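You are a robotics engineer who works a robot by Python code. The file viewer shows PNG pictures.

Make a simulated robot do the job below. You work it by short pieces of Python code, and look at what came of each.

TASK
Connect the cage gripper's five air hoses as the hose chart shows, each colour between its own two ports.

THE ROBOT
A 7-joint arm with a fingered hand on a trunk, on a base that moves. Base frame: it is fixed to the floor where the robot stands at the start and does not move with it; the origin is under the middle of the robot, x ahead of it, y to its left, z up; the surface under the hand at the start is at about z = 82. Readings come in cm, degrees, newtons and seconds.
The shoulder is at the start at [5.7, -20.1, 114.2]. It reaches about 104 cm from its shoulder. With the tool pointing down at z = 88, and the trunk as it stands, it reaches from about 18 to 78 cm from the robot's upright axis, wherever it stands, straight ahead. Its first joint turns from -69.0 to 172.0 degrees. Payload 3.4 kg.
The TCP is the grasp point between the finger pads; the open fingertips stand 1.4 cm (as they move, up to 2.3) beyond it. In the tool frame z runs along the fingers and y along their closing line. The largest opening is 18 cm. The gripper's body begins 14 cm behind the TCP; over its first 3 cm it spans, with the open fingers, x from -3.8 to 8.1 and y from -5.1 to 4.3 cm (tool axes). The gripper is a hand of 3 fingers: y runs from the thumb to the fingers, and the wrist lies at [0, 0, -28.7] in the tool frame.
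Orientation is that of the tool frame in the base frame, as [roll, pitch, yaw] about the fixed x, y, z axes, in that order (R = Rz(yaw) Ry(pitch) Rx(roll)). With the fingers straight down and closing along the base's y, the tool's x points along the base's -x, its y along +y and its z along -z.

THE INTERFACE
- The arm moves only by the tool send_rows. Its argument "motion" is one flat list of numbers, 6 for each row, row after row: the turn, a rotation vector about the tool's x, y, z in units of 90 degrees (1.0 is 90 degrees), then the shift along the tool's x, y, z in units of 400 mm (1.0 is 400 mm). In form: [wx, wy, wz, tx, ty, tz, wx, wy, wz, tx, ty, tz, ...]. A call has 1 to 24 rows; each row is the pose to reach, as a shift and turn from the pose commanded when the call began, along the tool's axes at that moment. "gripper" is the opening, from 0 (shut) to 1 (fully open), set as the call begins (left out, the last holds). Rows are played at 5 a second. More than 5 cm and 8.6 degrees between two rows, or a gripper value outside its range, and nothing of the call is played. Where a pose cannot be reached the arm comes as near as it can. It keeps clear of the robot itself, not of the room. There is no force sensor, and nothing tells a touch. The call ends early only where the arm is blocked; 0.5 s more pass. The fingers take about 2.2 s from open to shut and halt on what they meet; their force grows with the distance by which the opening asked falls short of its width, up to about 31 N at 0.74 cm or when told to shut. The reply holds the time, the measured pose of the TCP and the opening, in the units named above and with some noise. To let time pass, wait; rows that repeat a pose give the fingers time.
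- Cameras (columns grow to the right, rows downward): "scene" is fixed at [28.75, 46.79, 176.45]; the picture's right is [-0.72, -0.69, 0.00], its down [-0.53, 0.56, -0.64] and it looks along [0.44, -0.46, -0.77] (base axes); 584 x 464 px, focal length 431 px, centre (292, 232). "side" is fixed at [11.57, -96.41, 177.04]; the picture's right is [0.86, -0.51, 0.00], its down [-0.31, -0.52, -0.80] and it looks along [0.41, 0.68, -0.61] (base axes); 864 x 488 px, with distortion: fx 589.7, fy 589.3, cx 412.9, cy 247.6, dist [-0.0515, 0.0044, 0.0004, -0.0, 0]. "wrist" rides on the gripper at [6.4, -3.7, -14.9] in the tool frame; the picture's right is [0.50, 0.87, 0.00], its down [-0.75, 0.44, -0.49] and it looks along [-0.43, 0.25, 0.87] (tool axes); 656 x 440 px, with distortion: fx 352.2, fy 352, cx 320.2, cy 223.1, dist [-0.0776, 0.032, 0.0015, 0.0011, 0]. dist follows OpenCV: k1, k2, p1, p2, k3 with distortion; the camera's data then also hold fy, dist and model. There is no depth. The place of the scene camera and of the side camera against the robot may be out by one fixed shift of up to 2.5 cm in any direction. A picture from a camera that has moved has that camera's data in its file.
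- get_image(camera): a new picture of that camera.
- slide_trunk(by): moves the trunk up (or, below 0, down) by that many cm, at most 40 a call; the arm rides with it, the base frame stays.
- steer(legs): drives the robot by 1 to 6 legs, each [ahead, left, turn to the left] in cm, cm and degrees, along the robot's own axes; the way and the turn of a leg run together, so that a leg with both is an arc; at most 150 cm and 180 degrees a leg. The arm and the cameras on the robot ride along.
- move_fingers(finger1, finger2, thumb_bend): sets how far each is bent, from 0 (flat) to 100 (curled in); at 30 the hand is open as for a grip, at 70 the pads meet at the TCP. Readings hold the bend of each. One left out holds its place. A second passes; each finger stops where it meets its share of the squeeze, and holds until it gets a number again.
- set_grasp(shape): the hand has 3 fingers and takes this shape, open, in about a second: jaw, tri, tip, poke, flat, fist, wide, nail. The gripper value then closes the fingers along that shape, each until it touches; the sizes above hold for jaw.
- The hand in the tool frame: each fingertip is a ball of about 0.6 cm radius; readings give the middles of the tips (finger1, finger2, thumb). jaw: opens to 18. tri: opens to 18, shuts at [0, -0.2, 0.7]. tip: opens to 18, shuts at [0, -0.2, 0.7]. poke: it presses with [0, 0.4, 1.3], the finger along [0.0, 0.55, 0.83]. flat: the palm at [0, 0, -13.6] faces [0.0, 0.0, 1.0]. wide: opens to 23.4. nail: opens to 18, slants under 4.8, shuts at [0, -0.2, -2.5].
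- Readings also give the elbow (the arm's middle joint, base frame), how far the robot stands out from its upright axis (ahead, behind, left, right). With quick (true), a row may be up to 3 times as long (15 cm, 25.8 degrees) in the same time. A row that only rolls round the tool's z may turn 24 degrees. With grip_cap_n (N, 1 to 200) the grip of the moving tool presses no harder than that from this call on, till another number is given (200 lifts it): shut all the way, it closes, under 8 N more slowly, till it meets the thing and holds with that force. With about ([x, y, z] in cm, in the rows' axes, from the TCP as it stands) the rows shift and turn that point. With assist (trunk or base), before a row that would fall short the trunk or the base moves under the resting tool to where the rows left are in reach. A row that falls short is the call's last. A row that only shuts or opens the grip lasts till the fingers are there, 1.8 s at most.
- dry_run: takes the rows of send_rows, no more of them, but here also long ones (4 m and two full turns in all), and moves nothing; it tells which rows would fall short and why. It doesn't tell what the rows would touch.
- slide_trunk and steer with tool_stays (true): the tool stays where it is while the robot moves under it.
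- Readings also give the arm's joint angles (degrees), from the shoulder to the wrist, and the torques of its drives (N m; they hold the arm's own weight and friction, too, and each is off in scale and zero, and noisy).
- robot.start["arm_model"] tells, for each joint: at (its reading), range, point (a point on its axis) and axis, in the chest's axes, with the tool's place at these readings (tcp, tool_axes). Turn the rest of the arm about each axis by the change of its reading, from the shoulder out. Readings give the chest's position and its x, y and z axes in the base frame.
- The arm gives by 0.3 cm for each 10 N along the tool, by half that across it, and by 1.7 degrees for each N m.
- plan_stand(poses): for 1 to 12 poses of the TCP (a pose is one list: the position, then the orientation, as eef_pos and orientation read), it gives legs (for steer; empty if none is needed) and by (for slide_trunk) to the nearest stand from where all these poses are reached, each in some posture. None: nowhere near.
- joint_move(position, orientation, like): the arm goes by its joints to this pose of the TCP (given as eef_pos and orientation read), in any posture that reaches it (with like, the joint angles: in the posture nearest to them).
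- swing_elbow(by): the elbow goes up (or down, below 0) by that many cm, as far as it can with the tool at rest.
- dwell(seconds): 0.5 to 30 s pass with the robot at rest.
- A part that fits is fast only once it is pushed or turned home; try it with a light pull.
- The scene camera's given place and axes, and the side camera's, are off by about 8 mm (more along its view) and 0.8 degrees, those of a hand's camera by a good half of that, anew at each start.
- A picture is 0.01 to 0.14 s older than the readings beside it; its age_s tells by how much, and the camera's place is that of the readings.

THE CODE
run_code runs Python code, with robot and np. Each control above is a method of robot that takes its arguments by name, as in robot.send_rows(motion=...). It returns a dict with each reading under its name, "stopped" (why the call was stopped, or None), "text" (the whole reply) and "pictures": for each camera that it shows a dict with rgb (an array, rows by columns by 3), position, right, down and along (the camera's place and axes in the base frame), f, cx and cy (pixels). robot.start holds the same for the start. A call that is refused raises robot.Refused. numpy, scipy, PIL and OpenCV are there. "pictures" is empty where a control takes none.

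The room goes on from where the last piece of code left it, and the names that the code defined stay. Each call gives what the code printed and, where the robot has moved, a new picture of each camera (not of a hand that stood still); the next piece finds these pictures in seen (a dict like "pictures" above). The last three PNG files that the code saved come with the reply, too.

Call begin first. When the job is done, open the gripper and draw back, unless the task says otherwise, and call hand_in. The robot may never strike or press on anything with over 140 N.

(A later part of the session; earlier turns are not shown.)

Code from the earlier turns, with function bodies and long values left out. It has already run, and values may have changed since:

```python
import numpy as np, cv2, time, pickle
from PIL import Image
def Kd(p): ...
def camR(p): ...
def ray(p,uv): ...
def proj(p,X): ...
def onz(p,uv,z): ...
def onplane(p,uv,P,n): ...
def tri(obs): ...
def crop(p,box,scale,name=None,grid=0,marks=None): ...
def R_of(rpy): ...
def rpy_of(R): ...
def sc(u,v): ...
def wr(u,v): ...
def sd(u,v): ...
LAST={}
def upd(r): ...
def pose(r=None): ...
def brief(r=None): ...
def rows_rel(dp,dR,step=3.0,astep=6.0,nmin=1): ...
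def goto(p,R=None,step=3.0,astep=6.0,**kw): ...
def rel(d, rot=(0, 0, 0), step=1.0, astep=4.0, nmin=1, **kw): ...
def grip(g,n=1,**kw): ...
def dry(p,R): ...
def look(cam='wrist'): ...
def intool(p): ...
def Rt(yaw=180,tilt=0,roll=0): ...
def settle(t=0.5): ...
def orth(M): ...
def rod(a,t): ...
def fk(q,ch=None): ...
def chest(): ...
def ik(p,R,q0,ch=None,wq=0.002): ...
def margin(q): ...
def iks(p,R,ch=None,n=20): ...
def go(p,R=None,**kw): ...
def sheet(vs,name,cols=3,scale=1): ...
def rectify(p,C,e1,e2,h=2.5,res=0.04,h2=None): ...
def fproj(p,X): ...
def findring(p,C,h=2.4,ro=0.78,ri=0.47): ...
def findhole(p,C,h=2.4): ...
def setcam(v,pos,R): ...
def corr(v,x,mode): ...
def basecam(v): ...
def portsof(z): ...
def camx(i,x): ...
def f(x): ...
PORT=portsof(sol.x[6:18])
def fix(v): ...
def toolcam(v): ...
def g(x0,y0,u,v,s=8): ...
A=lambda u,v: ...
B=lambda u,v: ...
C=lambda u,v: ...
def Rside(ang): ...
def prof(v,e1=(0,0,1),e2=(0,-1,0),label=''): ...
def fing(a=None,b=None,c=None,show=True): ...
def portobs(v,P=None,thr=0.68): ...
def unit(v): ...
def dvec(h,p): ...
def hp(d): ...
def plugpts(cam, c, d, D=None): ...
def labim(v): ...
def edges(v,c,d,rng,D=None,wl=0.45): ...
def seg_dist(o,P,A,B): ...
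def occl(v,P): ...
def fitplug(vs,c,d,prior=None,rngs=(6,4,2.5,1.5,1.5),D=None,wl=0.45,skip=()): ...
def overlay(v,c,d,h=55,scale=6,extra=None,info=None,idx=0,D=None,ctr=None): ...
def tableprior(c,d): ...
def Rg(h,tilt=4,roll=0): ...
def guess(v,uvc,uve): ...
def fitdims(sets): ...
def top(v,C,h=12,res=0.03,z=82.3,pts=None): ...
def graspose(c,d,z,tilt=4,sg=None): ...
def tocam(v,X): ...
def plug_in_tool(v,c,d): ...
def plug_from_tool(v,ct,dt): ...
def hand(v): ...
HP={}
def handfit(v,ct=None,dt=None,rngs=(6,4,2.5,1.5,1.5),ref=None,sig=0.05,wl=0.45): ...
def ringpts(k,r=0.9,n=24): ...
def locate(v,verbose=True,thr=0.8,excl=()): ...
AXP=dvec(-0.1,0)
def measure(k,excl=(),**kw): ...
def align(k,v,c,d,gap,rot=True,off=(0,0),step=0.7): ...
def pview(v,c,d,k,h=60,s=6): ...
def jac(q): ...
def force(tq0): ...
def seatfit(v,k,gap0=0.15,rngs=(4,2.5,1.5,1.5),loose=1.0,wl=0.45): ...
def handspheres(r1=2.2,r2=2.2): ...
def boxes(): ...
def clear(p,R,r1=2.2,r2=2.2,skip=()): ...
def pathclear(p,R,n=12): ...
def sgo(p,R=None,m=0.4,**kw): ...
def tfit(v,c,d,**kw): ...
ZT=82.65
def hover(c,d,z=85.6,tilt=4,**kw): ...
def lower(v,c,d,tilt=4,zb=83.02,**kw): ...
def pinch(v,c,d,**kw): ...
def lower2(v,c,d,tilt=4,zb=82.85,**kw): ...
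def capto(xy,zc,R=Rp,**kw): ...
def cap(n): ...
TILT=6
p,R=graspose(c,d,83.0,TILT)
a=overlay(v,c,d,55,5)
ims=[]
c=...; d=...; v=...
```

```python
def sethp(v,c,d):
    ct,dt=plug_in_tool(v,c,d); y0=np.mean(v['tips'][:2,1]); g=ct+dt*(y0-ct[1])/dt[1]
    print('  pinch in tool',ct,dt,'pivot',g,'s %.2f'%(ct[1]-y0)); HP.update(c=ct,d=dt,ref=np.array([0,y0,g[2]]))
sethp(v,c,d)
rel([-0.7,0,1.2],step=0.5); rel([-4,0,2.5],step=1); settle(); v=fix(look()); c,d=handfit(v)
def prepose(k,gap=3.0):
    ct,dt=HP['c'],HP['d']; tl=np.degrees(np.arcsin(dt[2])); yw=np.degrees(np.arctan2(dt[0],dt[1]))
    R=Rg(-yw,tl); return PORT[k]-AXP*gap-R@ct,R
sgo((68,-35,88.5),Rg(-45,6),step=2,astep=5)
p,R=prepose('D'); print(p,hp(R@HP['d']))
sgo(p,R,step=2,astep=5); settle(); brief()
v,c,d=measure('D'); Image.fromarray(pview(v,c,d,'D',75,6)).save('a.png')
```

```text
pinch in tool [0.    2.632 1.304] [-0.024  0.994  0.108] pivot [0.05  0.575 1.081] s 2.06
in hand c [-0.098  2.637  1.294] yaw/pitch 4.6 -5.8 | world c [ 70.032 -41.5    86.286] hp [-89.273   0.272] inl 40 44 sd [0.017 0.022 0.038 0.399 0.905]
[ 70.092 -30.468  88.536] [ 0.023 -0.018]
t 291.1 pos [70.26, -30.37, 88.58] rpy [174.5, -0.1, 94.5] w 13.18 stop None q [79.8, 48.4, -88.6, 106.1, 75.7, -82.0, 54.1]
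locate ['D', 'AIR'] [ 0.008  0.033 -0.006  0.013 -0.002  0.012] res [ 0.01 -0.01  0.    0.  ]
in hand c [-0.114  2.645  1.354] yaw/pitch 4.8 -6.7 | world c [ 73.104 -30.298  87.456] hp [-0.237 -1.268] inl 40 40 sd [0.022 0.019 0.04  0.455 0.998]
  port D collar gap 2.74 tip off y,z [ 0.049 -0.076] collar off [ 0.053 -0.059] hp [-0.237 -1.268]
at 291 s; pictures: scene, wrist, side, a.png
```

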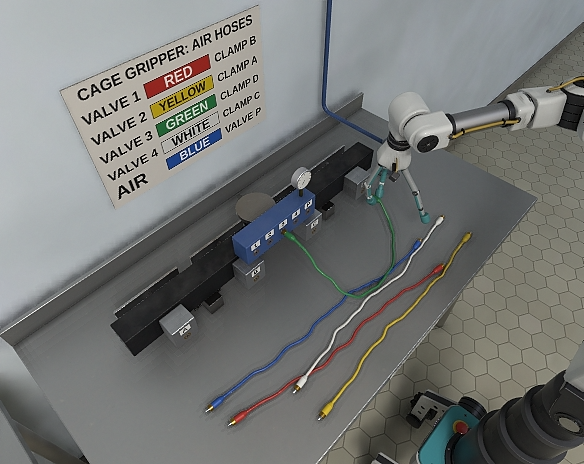

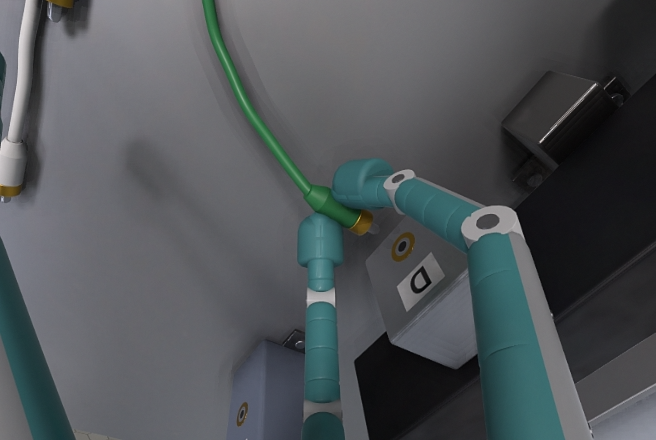

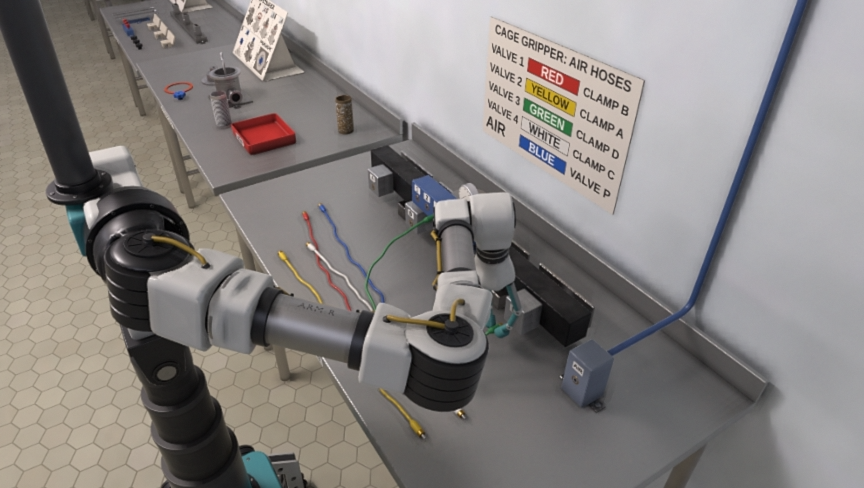

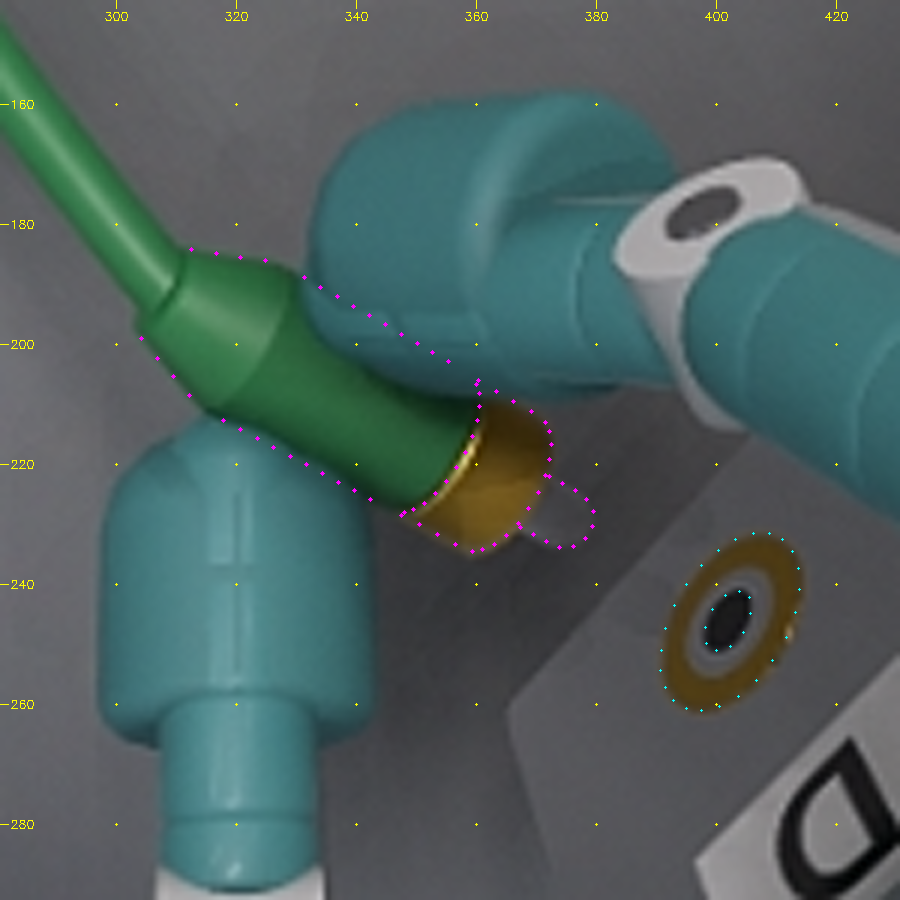

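```python
def approach(k,v,c,d,**kw):
    align(k,v,c,d,1.9); settle(); v,c,d=measure(k,**kw)
    align(k,v,c,d,1.4,rot=False); settle(); v,c,d=measure(k,**kw)
    e=(c+0.8*d-PORT[k])[1:]
    if np.abs(e).max()>0.06:
        align(k,v,c,d,1.35,rot=False); settle(); v,c,d=measure(k,**kw)
    return v,c,d
PUSH={}
def push(k,steps,fmax=16,first=False,wl=0.45):
    if first: PUSH.update(tq0=np.array(LAST['joint torques']),x=0,gap=1.4,F=0)
    ims=[]
    for dx in steps:
        rel([dx,0,0],step=0.4); settle(); PUSH['x']+=dx
        v=locate(fix(look()),verbose=False,excl=(k,)); F=force(PUSH['tq0'])
        cands=[]
        for g0 in (PUSH['gap'],max(PUSH['gap']-0.35,0.05)):
            def prior(c,d):
                e=c-PORT[k]; return np.array([e[1]/0.12,e[2]/0.06,(d[1]-AXP[1])/0.08,d[2]/0.04])
            c,d,info=fitplug([v],PORT[k]-AXP*g0,AXP,prior,rngs=(5,3,2,1.5),skip=('nip','cf','collar'),wl=wl); cands.append((info['inl'],c,d))
        _,c,d=max(cands,key=lambda t:t[0]); PUSH['gap']=PORT[k][0]-c[0]; PUSH['F']=F[0]
        tp=v['tips']; ct,dt=plug_in_tool(v,c,d)
        print('x %.2f gap %.2f'%(PUSH['x'],PUSH['gap']),'off',(c-PORT[k])[1:],'hp',hp(d),'inl',_,'F',F,'tips',tp[:2].ravel(),'s %.2f'%(ct[1]-tp[:2,1].mean()))
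        ims.append(pview(v,c,d,k,45,4))
        if dx>0 and (F[0]>fmax or PUSH['gap']<0.17): break
        if abs(tp[0,1]-tp[1,1])>0.6: print('fingers skewed'); break
    return ims
v,c,d=approach('D',v,c,d)
ims=[pview(v,c,d,'D',45,4)]+push('D',[0.35,0.35,0.35,0.35],first=True)
sheet(ims,'a.png',3)
```

```text
move [ 0.818 -0.056 -0.003] rot [-0.002 -1.268  0.137]
locate ['D', 'AIR'] [ 0.029 -0.034  0.063 -0.006 -0.03  -0.054] res [ 0.03  0.04 -0.04 -0.02]
in hand c [-0.112  2.646  1.325] yaw/pitch 4.7 -5.9 | world c [ 73.882 -30.326  87.486] hp [-0.198  0.919] inl 39 40 sd [0.022 0.018 0.04  0.443 0.99 ]
  port D collar gap 1.96 tip off y,z [ 0.022 -0.016] collar off [ 0.024 -0.029] hp [-0.198  0.919]
  move [ 0.563 -0.021  0.016] rot [0. 0. 0.]
locate ['D', 'AIR'] [-0.032 -0.034  0.005  0.012  0.011 -0.069] res [ 0.02  0.03 -0.04 -0.03]
in hand c [-0.117  2.641  1.326] yaw/pitch 5.0 -6.1 | world c [ 74.489 -30.432  87.486] hp [-0.469  0.739] inl 40 41 sd [0.023 0.018 0.041 0.441 1.01 ]
  port D collar gap 1.36 tip off y,z [-0.087 -0.019] collar off [-0.081 -0.029] hp [-0.469  0.739]
  move [0.006 0.088 0.019] rot [0. 0. 0.]
locate ['D', 'AIR'] [-0.018 -0.104  0.002 -0.002  0.007 -0.059] res [-0.01  0.04 -0.02 -0.04]
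in hand c [-0.119  2.642  1.342] yaw/pitch 5.0 -6.4 | world c [ 74.502 -30.305  87.557] hp [-0.421  0.451] inl 38 40 sd [0.023 0.019 0.04  0.453 1.005]
  port D collar gap 1.34 tip off y,z [0.04  0.049] collar off [0.046 0.042] hp [-0.421  0.451]
x 0.35 gap 1.00 off [-0.    -0.034] hp [0.418 1.316] inl 21 F [-0.085  0.087  0.199] tips [ 1.09  0.73  1.02 -1.04  0.54  0.9 ] s 2.01
x 0.70 gap 1.04 off [ 0.008 -0.002] hp [-0.77   0.168] inl 2 F [-0.097 -0.008  0.105] tips [ 0.55  0.73  0.73 -0.43  0.51  0.7 ] s 1.63
x 1.05 gap 0.98 off [ 0.04  -0.006] hp [-1.71   0.245] inl 2 F [-0.177 -0.31   0.492] tips [ 0.55  0.73  0.73 -0.43  0.51  0.7 ] s 1.31
x 1.40 gap 0.95 off [ 0.026 -0.004] hp [0.397 0.029] inl 1 F [-0.115 -0.185  0.438] tips [ 0.55  0.73  0.73 -0.43  0.51  0.7 ] s 0.91
at 300 s; pictures: scene, wrist, side, a.png
```

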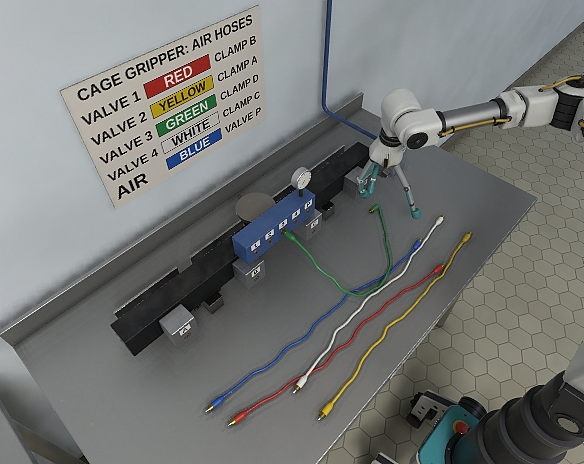

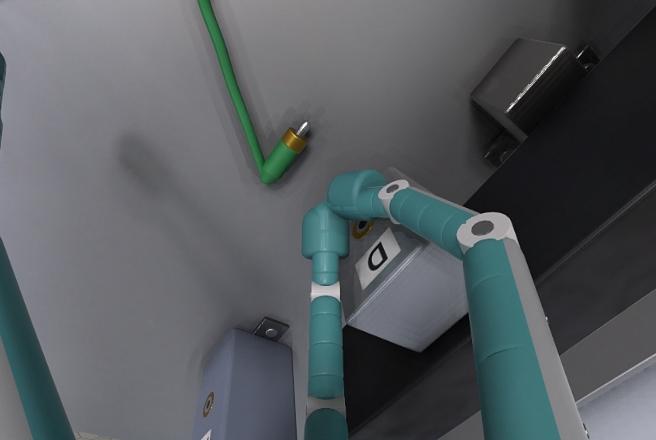

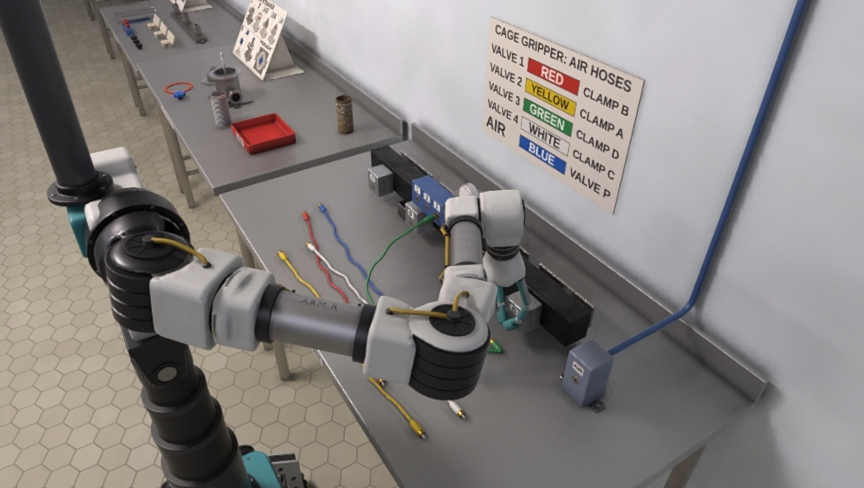

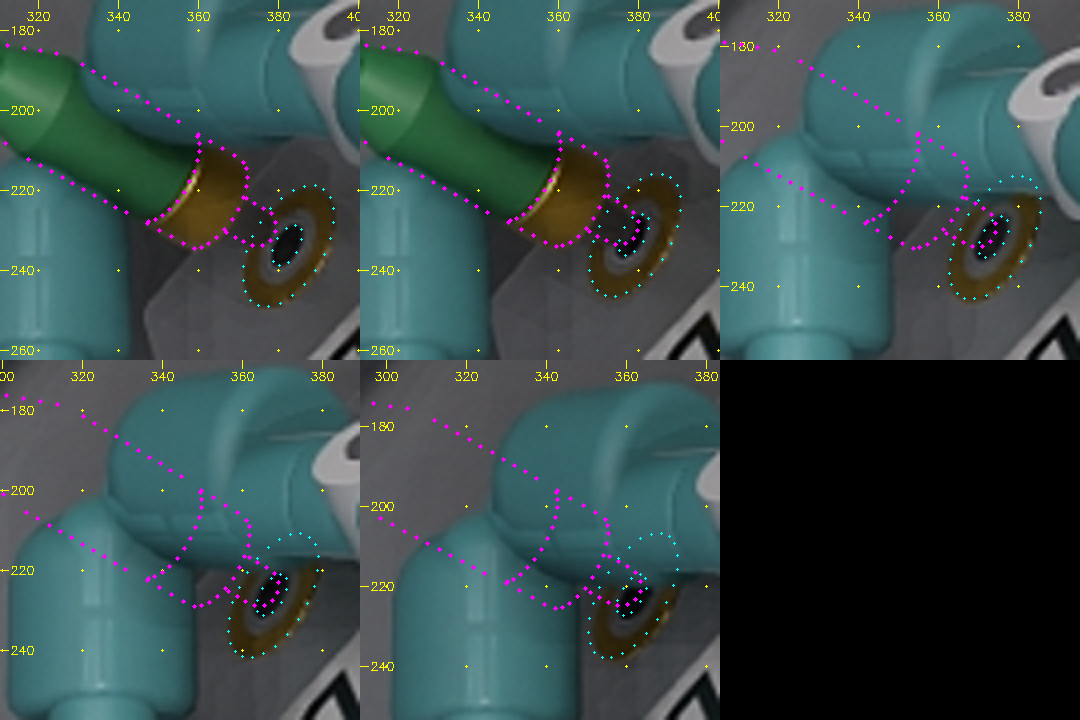

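```python
rel([-4,0,1],step=1); fing(63,63); rel([-1,2,4],step=2); settle(); v=fix(look())
Image.fromarray(top(v,[66,-24],14)).save('a.png'); brief()
```

```text
(63, 63, None) [[1.93, 1.08, 0.75], [-1.91, 1.11, 0.73], [0.01, -13.74, -1.48]] [63.0, 63.0, 0.0] None
t 303.7 pos [68.14, -28.47, 93.45] rpy [173.2, 0.0, 94.4] w 13.68 stop None q [84.5, 49.9, -87.7, 113.9, 78.3, -85.7, 59.8]
at 304 s; pictures: scene, wrist, side, a.png
```

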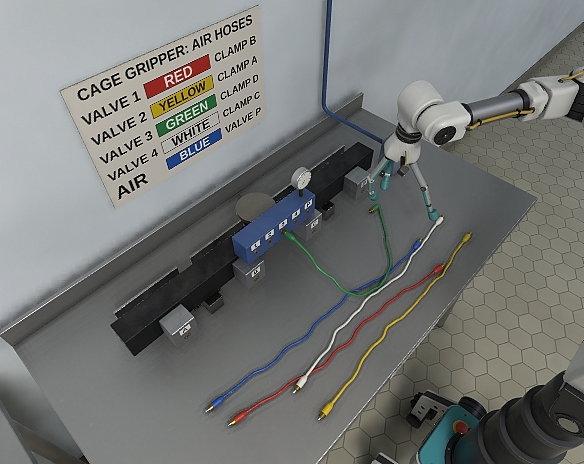

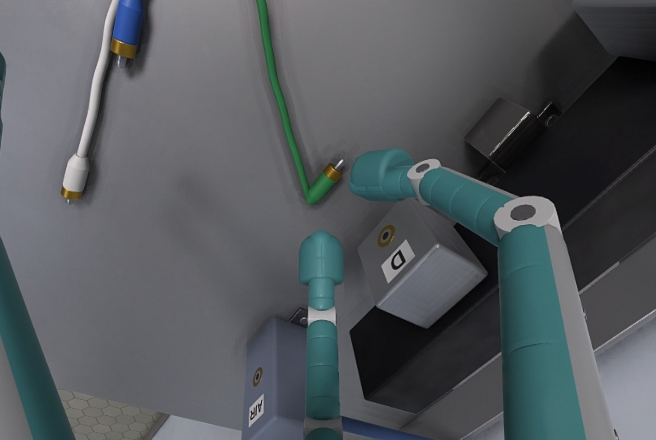

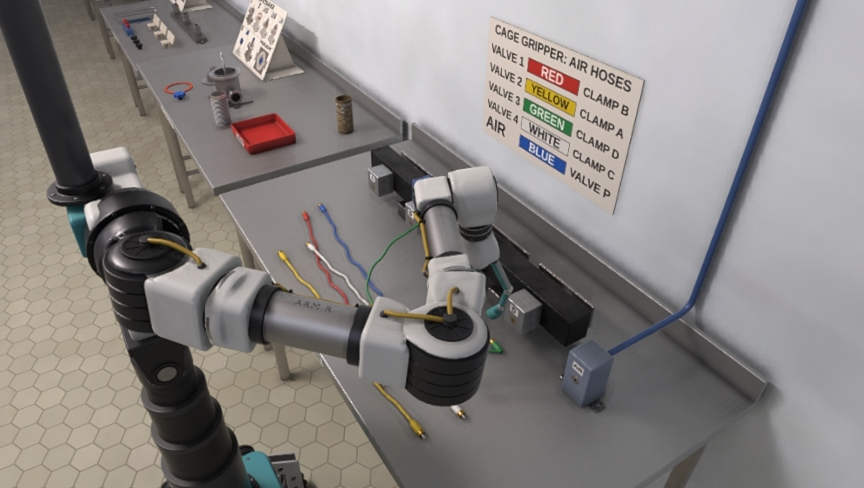

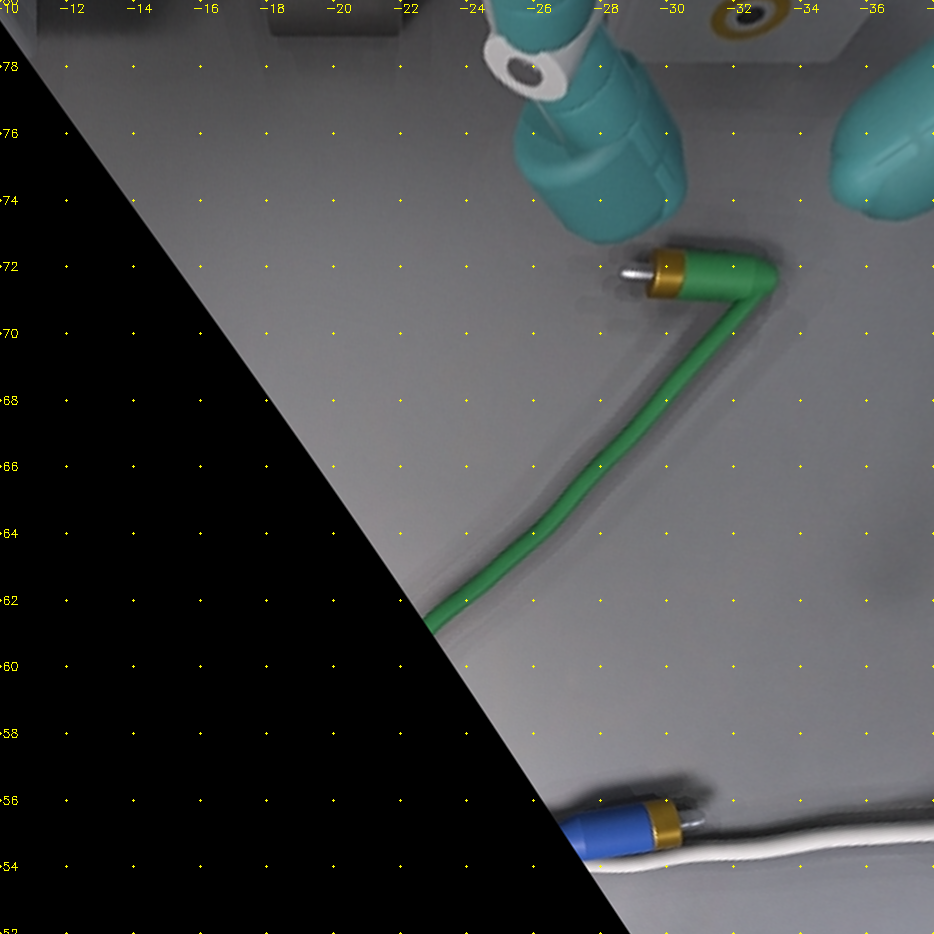

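```python
sgo((66,-31,92),Rg(0,3))
fing(63,50); fing(100); settle(1.0); fing(None,70); settle(1.0); print(LAST['fingertips'])
Rp=Rg(0,3); capt=np.array([-.866*1.38,.5*1.38,0.62])
def capto(xy,zc,R=None,**kw):
    R=Rp if R is None else R
    p=np.array([xy[0],xy[1],zc])-R@capt
    return go(p,R,**kw)
capto((72.5,-33.6),88,step=2); capto((73.3,-33.4),85,step=1); capto((73.3,-33.2),83.2,step=1); settle(); print(LAST['fingertips'],LAST['joint torques']); v=fix(look()); ims=[top(v,[70,-31],8,0.035)]
for xy in ((71.8,-32.7),(70.6,-32.4),(69.6,-31.9)):
    capto(xy,83.2,step=0.4); v=fix(look()); ims.append(top(v,[70,-31],8,0.035))
rel([0,-0.7,2]); rel([-2,0,5],step=2); fing(None,50); fing(63); settle(1); fing(63,63); settle(); v=fix(look()); ims.append(top(v,[70,-31],8,0.035))
sheet(ims,'a.png',3)
```

```text
(63, 50, None) [[1.93, 1.08, 0.75], [-4.39, 2.5, 0.77], [0.01, -13.74, -1.48]] [63.0, 51.0, 0.0] None
(100, None, None) [[-2.55, -1.35, -1.56], [-4.39, 2.5, 0.77], [0.01, -13.74, -1.48]] [82.0, 50.0, 0.0] None
(None, 70, None) [[-3.89, -2.32, -6.18], [-0.88, 0.5, 0.71], [0.01, -13.74, -1.48]] [97.0, 68.0, 0.0] None
[[-3.83, -2.16, -7.0], [-0.47, 0.35, 0.66], [0.01, -13.74, -1.48]]
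[[-3.83, -2.16, -7.0], [-0.52, 0.38, 0.72], [0.01, -13.74, -1.48]] [21.55, 2.31, 9.49, 1.36, -0.86, 0.05, -0.1]
(None, 50, None) [[-3.83, -2.16, -7.0], [-3.96, 2.4, 0.82], [0.01, -13.74, -1.48]] [100.0, 53.0, 0.0] None
(63, None, None) [[-1.31, -0.7, -3.13], [-4.42, 2.56, 0.71], [0.01, -13.74, -1.48]] [82.0, 50.0, 0.0] None
(63, 63, None) [[1.41, 0.85, 0.32], [-2.0, 1.11, 0.69], [0.01, -13.74, -1.48]] [67.0, 63.0, 0.0] None
at 327 s; pictures: scene, wrist, side, a.png
```

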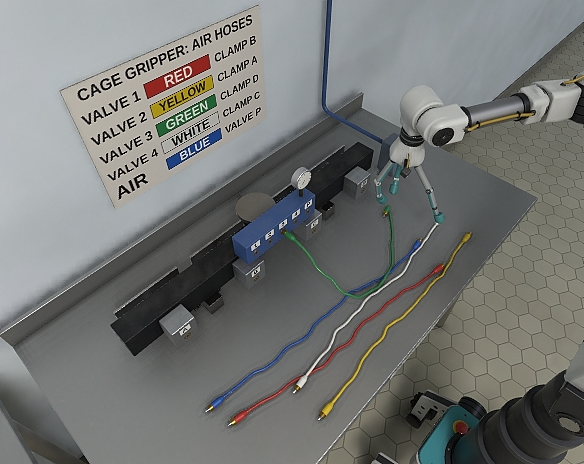

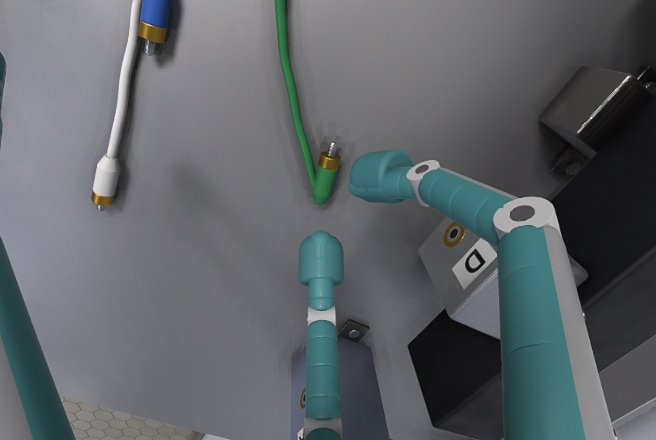

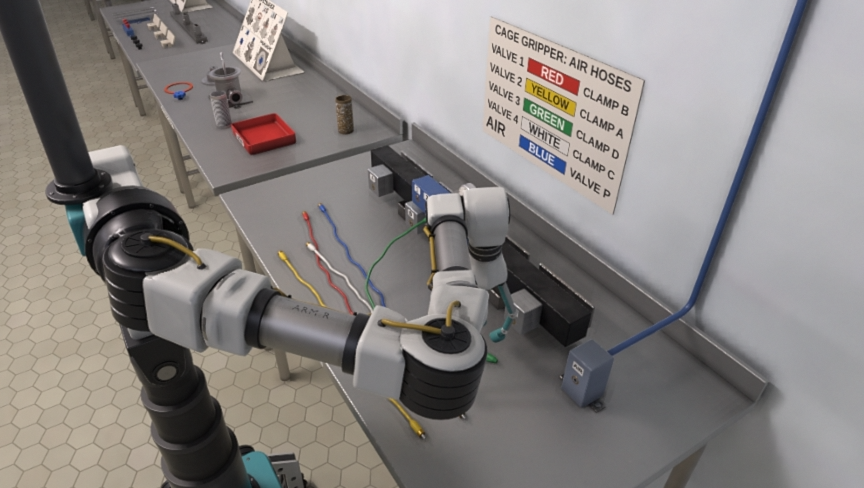

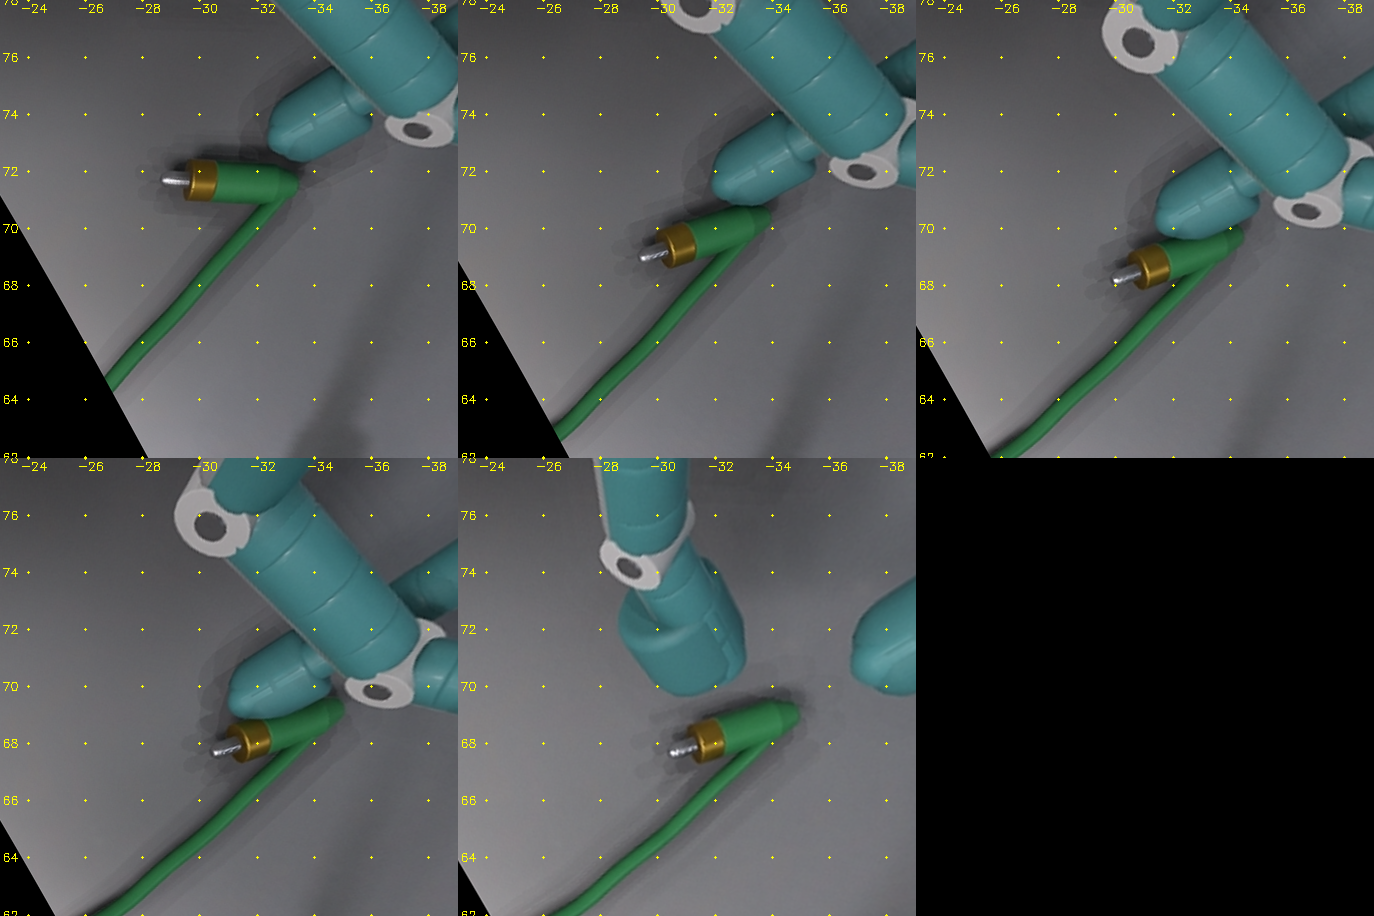

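```python
sgo((65,-31,91),Rg(-100,0)); fing(70,20); settle(1); print(LAST['fingertips'])
Rp=Rg(-100,0); capt=np.array([.866*1.38,.5*1.38,0.62])
def capto(xy,zc,R=None,**kw):
    R=Rp if R is None else R
    p=np.array([xy[0],xy[1],zc])-R@capt; print(clear(p,R,0.75,2)[0],end=' ')
    return go(p,R,**kw)
capto((66.4,-30.2),86,step=2); capto((66.4,-30.2),83.3,step=1); v=fix(look()); ims=[top(v,[69,-32],8,0.035)]
for xy in ((67.6,-31.7),(69.0,-31.7),(70.3,-32.0),(71.3,-32.8)):
    capto(xy,83.25,step=0.4); v=fix(look()); ims.append(top(v,[69,-32],8,0.035))
rel([-0.5,0.7,2]); rel([-3,0,4],step=2); fing(63,63); settle(); v=fix(look()); ims.append(top(v,[69,-32],8,0.035))
sheet(ims,'a.png',3)
```

```text
(70, 20, None) [[0.64, 0.29, 0.74], [-7.15, 4.11, 0.68], [0.01, -13.74, -1.48]] [70.0, 36.0, 0.0] None
[[0.64, 0.29, 0.74], [-8.8, 5.08, 0.39], [0.01, -13.74, -1.48]]
(6.18, 'clampD', 8) (5.78, 'clampD', 8) (4.64, 'clampD', 8) (3.27, 'clampD', 8) (2.11, 'clampD', 8) (1.78, 'clampD', 8) (63, 63, None) [[1.89, 1.09, 0.65], [-4.34, 2.55, 1.61], [0.01, -13.74, -1.48]] [63.0, 50.0, 0.0] None
at 346 s; pictures: scene, wrist, side, a.png
```

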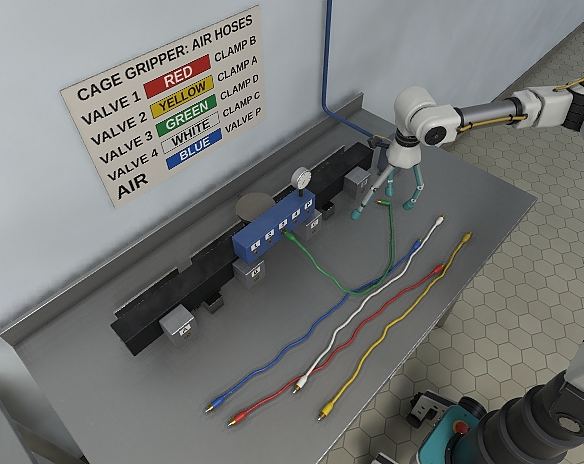

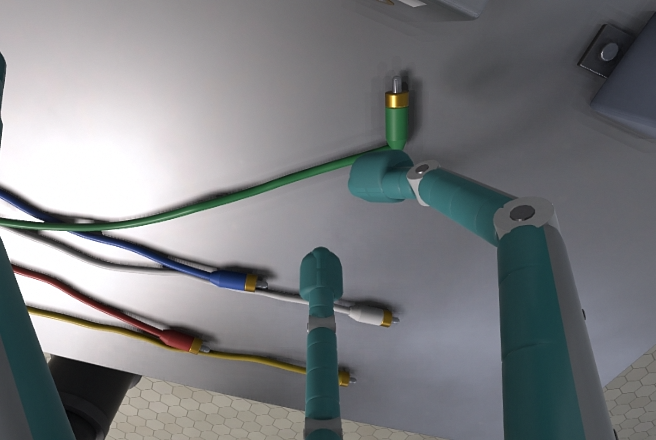

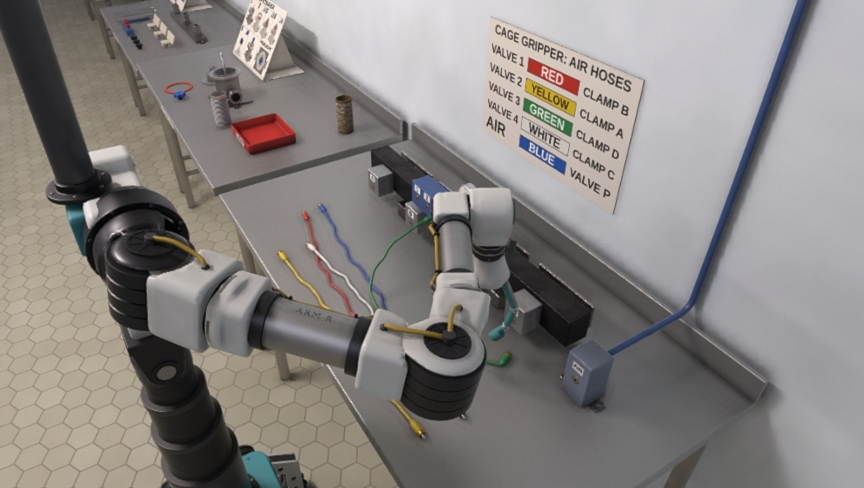

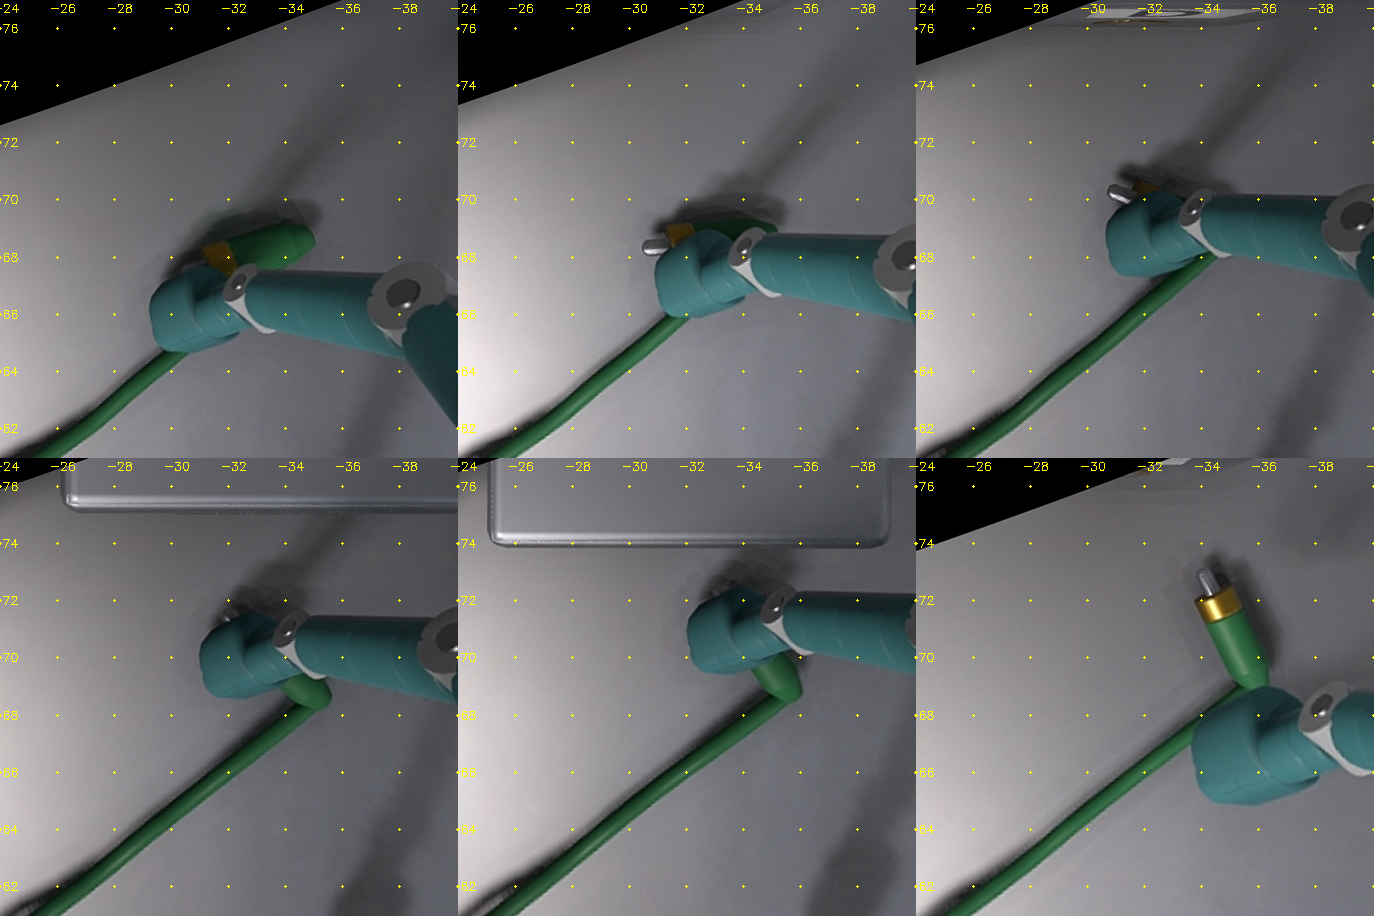

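```python
cap(200); fing(63,63); settle()
c,d=tfit(v,np.array([72.1,-34.4,ZT]),dvec(24,0))
SG=2.15; TILT=6
p,R=graspose(c,d,83.0,TILT); print(clear(p,R))
sgo((66,-35,92),Rg(24,TILT))
v,c,d=hover(c,d,tilt=TILT)
v,c,d=lower(v,c,d,tilt=TILT,zb=82.98); a=overlay(v,c,d,55,6); Image.fromarray(a).save('a.png')
```

```text
(63, 63, None) [[1.89, 1.09, 0.65], [-1.94, 1.16, 0.76], [0.01, -13.74, -1.48]] [63.0, 63.0, 0.0] None
table plug [ 72.314 -34.253  82.721] [25.717 -0.665] inl 57 60
[(4.44, 'clampD', 17), (6.53, 'air', 22), (6.83, 'beam', 22)]
table plug [ 72.346 -34.142  82.671] [25.799 -0.196] inl 40 40
table plug [ 72.287 -34.173  82.719] [26.424  0.222] inl 57 58
  in tool (array([0.017, 2.746, 1.991]), array([0.014, 0.995, 0.102])) tcp [ 69.638 -35.453  84.407] [18.96, 2.85, 9.52, 1.57] [[1.89, 1.09, 0.65], [-1.94, 1.16, 0.76]]
table plug [ 72.293 -34.126  82.646] [25.968 -0.296] inl 57 58
  in tool (array([0.046, 2.857, 1.17 ]), array([0.006, 0.994, 0.111])) tcp [ 69.639 -35.447  83.506] [19.44, 3.47, 9.71, 1.89] [[1.89, 1.09, 0.65], [-1.94, 1.16, 0.76]]
at 359 s; pictures: scene, wrist, side, a.png
```

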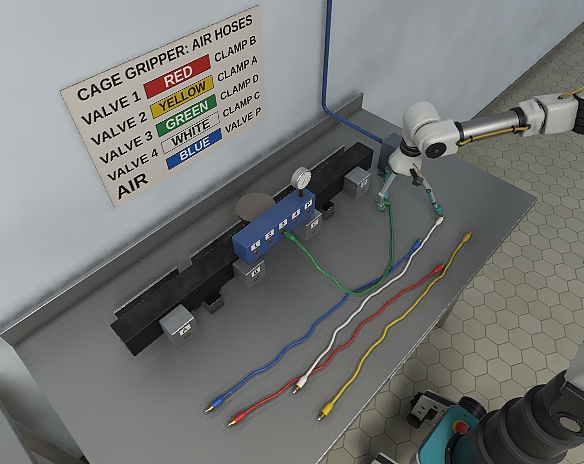

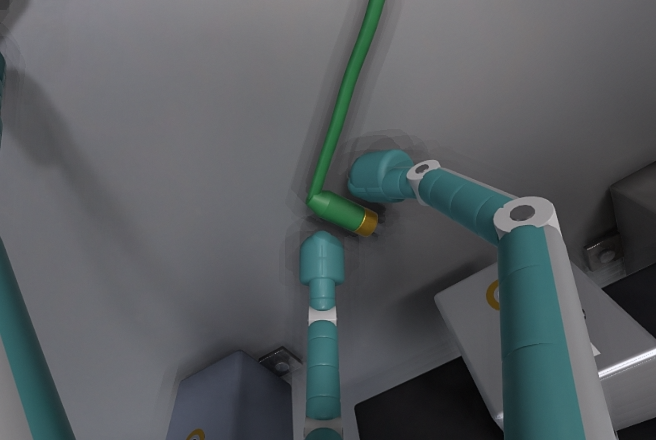

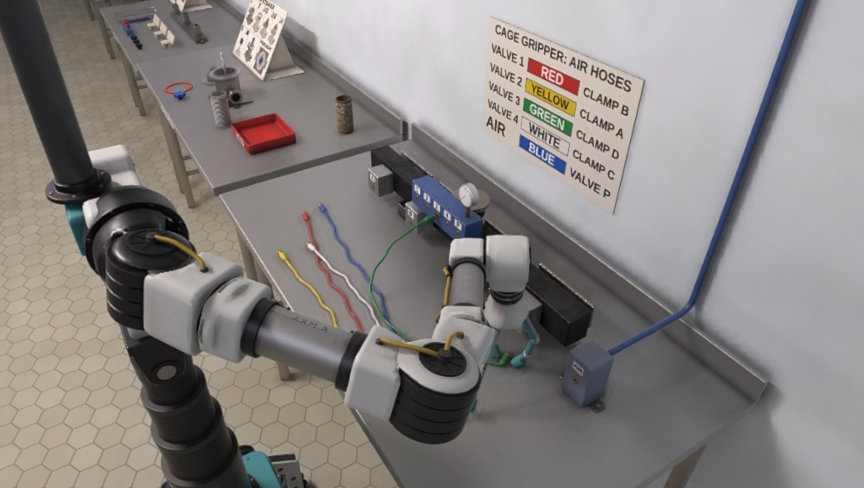

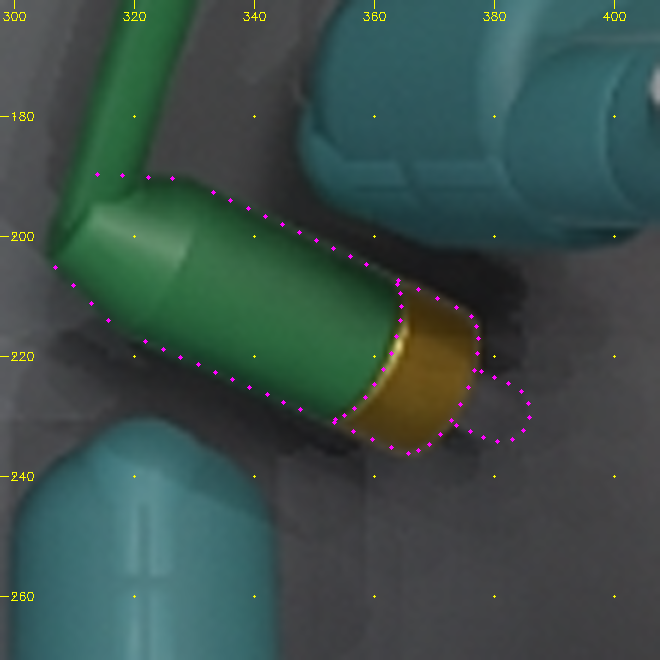

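```python
fing(70,70); ims=[]
for i in range(3):
    settle(); print(LAST['fingertips'][:2],LAST['joint torques'][:4])
v=fix(look()); c,d=tfit(v,c-d*0.25,d); sethp(v,c,d); ims.append(overlay(v,c,d,55,5))
rel([0,0,0.8],step=0.4)
for i in range(2):
    settle(2); v=fix(look()); c,d=handfit(v); print(LAST['fingertips'][:2]); ims.append(overlay(v,c,d,55,5))
sheet(ims,'a.png',3)
```

```text
(70, 70, None) [[1.0, 0.31, 1.0], [-1.05, 0.29, 0.94], [0.01, -13.74, -1.48]] [68.0, 68.0, 0.0] None
[[1.0, 0.31, 1.0], [-1.05, 0.29, 0.94]] [17.74, 2.45, 8.41, 1.38]
[[1.0, 0.31, 1.0], [-1.05, 0.29, 0.94]] [17.76, 2.3, 8.46, 1.37]
[[1.0, 0.31, 1.0], [-1.05, 0.29, 0.94]] [17.7, 2.44, 8.49, 1.36]
table plug [ 71.929 -34.397  82.658] [26.185 -0.168] inl 42 43
  pinch in tool [0.001 2.452 1.276] [0.01  0.994 0.109] pivot [-0.02   0.3    1.039] s 2.15
in hand c [0.064 2.471 1.32 ] yaw/pitch -1.6 -7.2 | world c [ 72.018 -34.35   83.304] hp [27.197 -1.072] inl 35 37 sd [0.028 0.016 0.045 0.521 0.974]
[[1.0, 0.31, 1.0], [-0.94, 0.42, 0.88]]
in hand c [0.06  2.471 1.314] yaw/pitch -1.4 -7.1 | world c [ 72.019 -34.349  83.31 ] hp [27.042 -0.98 ] inl 35 37 sd [0.027 0.015 0.045 0.509 0.979]
[[1.0, 0.31, 1.0], [-0.94, 0.42, 0.88]]
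at 366 s; pictures: scene, wrist, side, a.png
```

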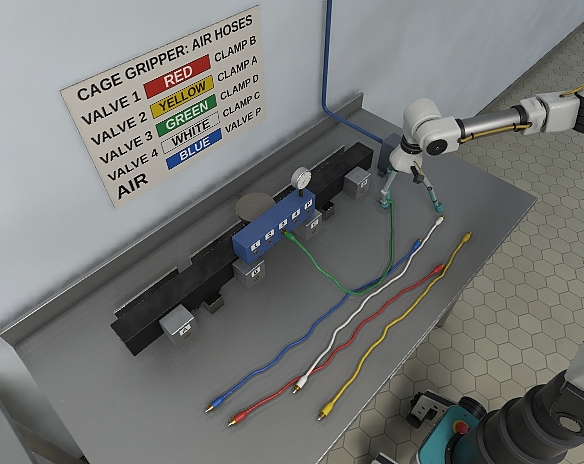

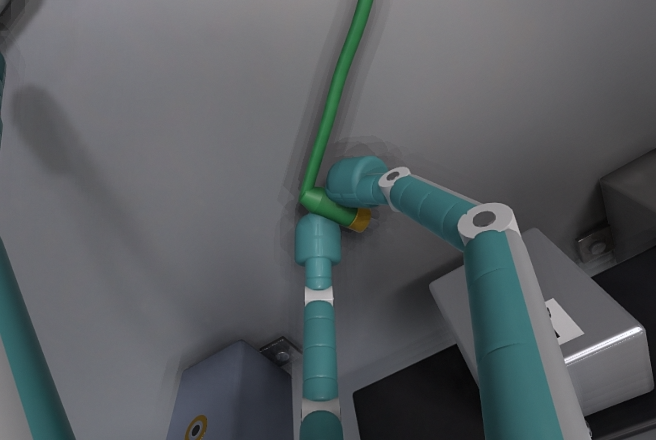

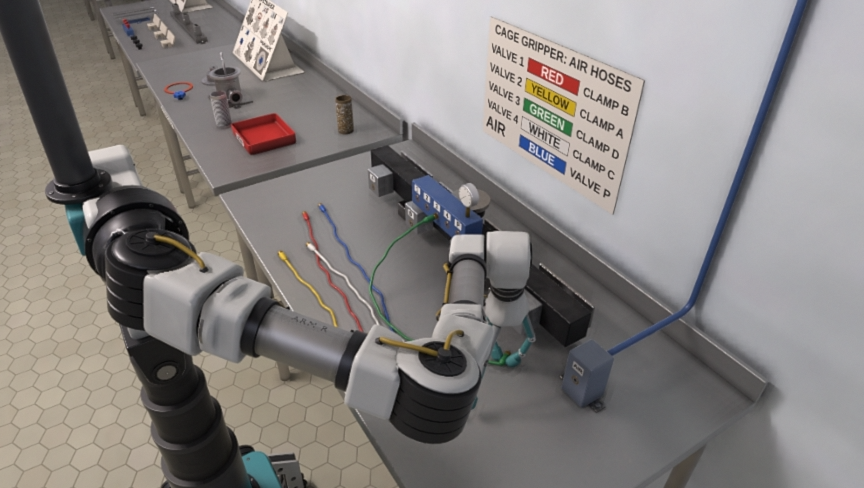

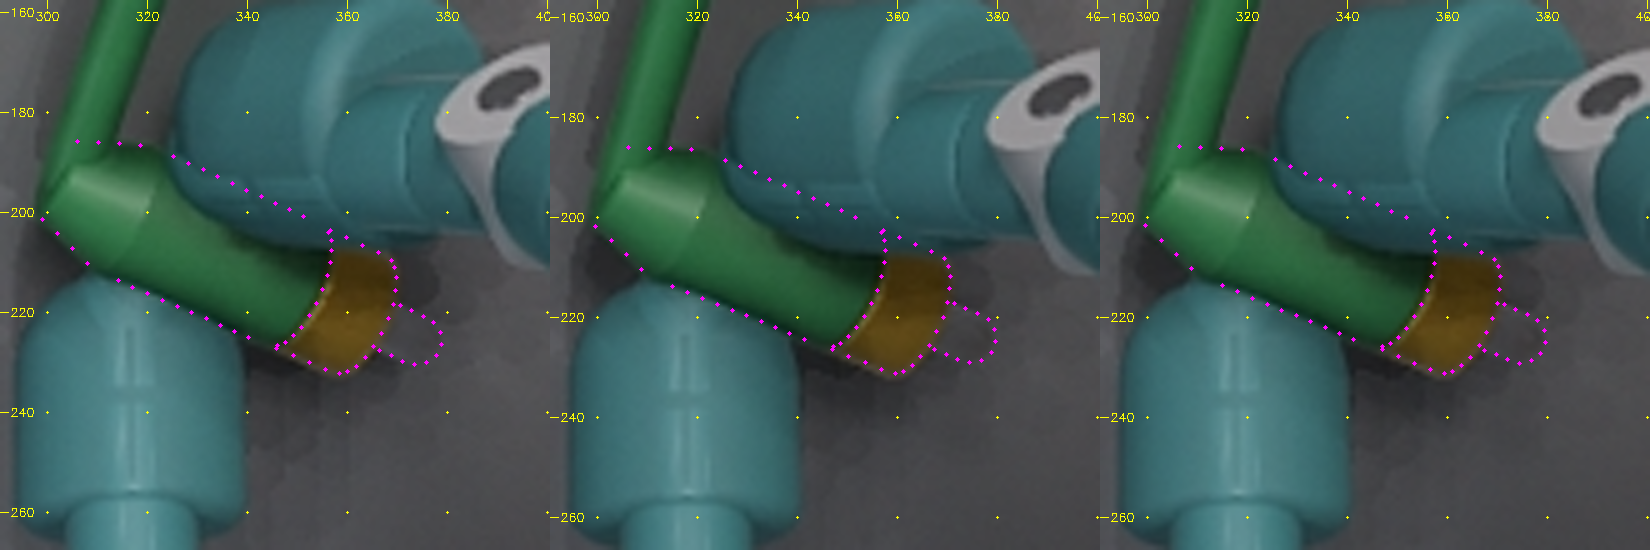

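```python
def push(k,steps,fmax=16,first=False,wl=0.45):
    if first: PUSH.update(tq0=np.array(LAST['joint torques']),x=0,gap=1.4,F=0)
    ims=[]
    for dx in steps:
        rel([dx,0,0],step=0.3); settle(); PUSH['x']+=dx
        v=locate(fix(look()),verbose=False,excl=(k,)); F=force(PUSH['tq0'])
        cands=[]
        for g0 in (PUSH['gap'],max(PUSH['gap']-0.3,0.05)):
            def prior(c,d):
                e=c-PORT[k]; return np.array([e[1]/0.15,e[2]/0.06,(d[1]-AXP[1])/0.1,d[2]/0.04])
            c,d,info=fitplug([v],PORT[k]-AXP*g0,AXP,prior,rngs=(5,3,2,1.5),skip=('nip','cf','collar'),wl=wl); cands.append((info['inl'],c,d))
        _,c,d=max(cands,key=lambda t:t[0]); PUSH['gap']=PORT[k][0]-c[0]; PUSH['F']=F[0]; PUSH['v']=v
        tp=v['tips']; ct,dt=plug_in_tool(v,c,d)
        print('x %.2f gap %.2f'%(PUSH['x'],PUSH['gap']),'off',np.round((c-PORT[k])[1:],2),'hp',np.round(hp(d),1),'inl',_,'F',np.round(F,1),'tips',tp[:2].ravel(),'s %.2f'%(ct[1]-tp[:2,1].mean()))
        ims.append(pview(v,c,d,k,45,4))
        if dx>0 and (F[0]>fmax or PUSH['gap']<0.17): break
        if abs(tp[0,1]-tp[1,1])>0.4 or tp[0,0]-tp[1,0]<1.6 or abs(hp(d)[0])>6: print('grip changed'); break
    return ims
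sgo((68.5,-33,87),Rg(10,7),step=1.5)
p,R=prepose('D'); sgo(p,R,step=1.5,astep=5); settle()
v,c,d=measure('D'); v,c,d=approach('D',v,c,d)
ims=[pview(v,c,d,'D',45,4)]+push('D',[0.3,0.15,0.15,0.15,0.2],first=True)
sheet(ims,'a.png',3)
```

```text
locate ['AIR'] [-0.025 -0.01  -0.001 -0.004  0.01  -0.02 ] res [-0.01 -0.  ]
in hand c [-0.363  2.169  2.227] yaw/pitch 12.4 -31.8 | world c [ 72.664 -30.829  86.55 ] hp [-12.71  -24.887] inl 1 3 sd [0.139 0.247 0.142 5.873 3.883]
  port D collar gap 3.18 tip off y,z [-0.638 -1.301] collar off [-0.478 -0.965] hp [-12.71  -24.887]
  move [ 0.661 -0.091 -0.254] rot [ -0.044 -25.079  11.802]
locate ['AIR'] [-0.006 -0.007  0.005 -0.005 -0.    -0.007] res [-0.  0.]
in hand c [-0.67   2.064  1.533] yaw/pitch 21.1 -14.6 | world c [ 73.434 -30.718  88.134] hp [-10.335  15.376] inl 3 4 sd [0.189 0.06  0.208 2.12  7.293]
  port D collar gap 2.41 tip off y,z [-0.505  0.832] collar off [-0.367  0.62 ] hp [-10.335  15.376]
  move [ 1.052  0.506 -0.832] rot [0. 0. 0.]
locate ['D', 'AIR'] [ 0.015  0.044  0.013 -0.048 -0.01   0.058] res [-0.02 -0.04  0.04  0.05]
in hand c [-0.476  1.932  1.283] yaw/pitch 15.9 -8.2 | world c [ 73.762 -30.06   87.8  ] hp [-5.203 20.294] inl 5 7 sd [0.072 0.112 0.101 3.261 3.644]
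  port D collar gap 2.08 tip off y,z [0.223 0.562] collar off [0.291 0.285] hp [-5.203 20.294]
  move [ 0.785 -0.222 -0.562] rot [0. 0. 0.]
locate ['D', 'AIR'] [ 0.03   0.082  0.059 -0.018 -0.032  0.034] res [ 0.03 -0.02  0.    0.03]
in hand c [-0.123  1.878  1.43 ] yaw/pitch 7.4 -13.7 | world c [ 74.625 -29.72   87.432] hp [ 3.306 14.814] inl 8 9 sd [0.109 0.089 0.142 3.157 5.56 ]
  port D collar gap 1.22 tip off y,z [0.676 0.122] collar off [ 0.631 -0.083] hp [ 3.306 14.814]
x 0.30 gap 1.41 off [-0.09  0.  ] hp [-0.4 -0. ] inl 6 F [-0.7 -0.5  3.5] tips [ 0.51  0.3   0.8  -0.55  0.38  0.81] s 1.28
grip changed
at 378 s; pictures: scene, wrist, side, a.png
```

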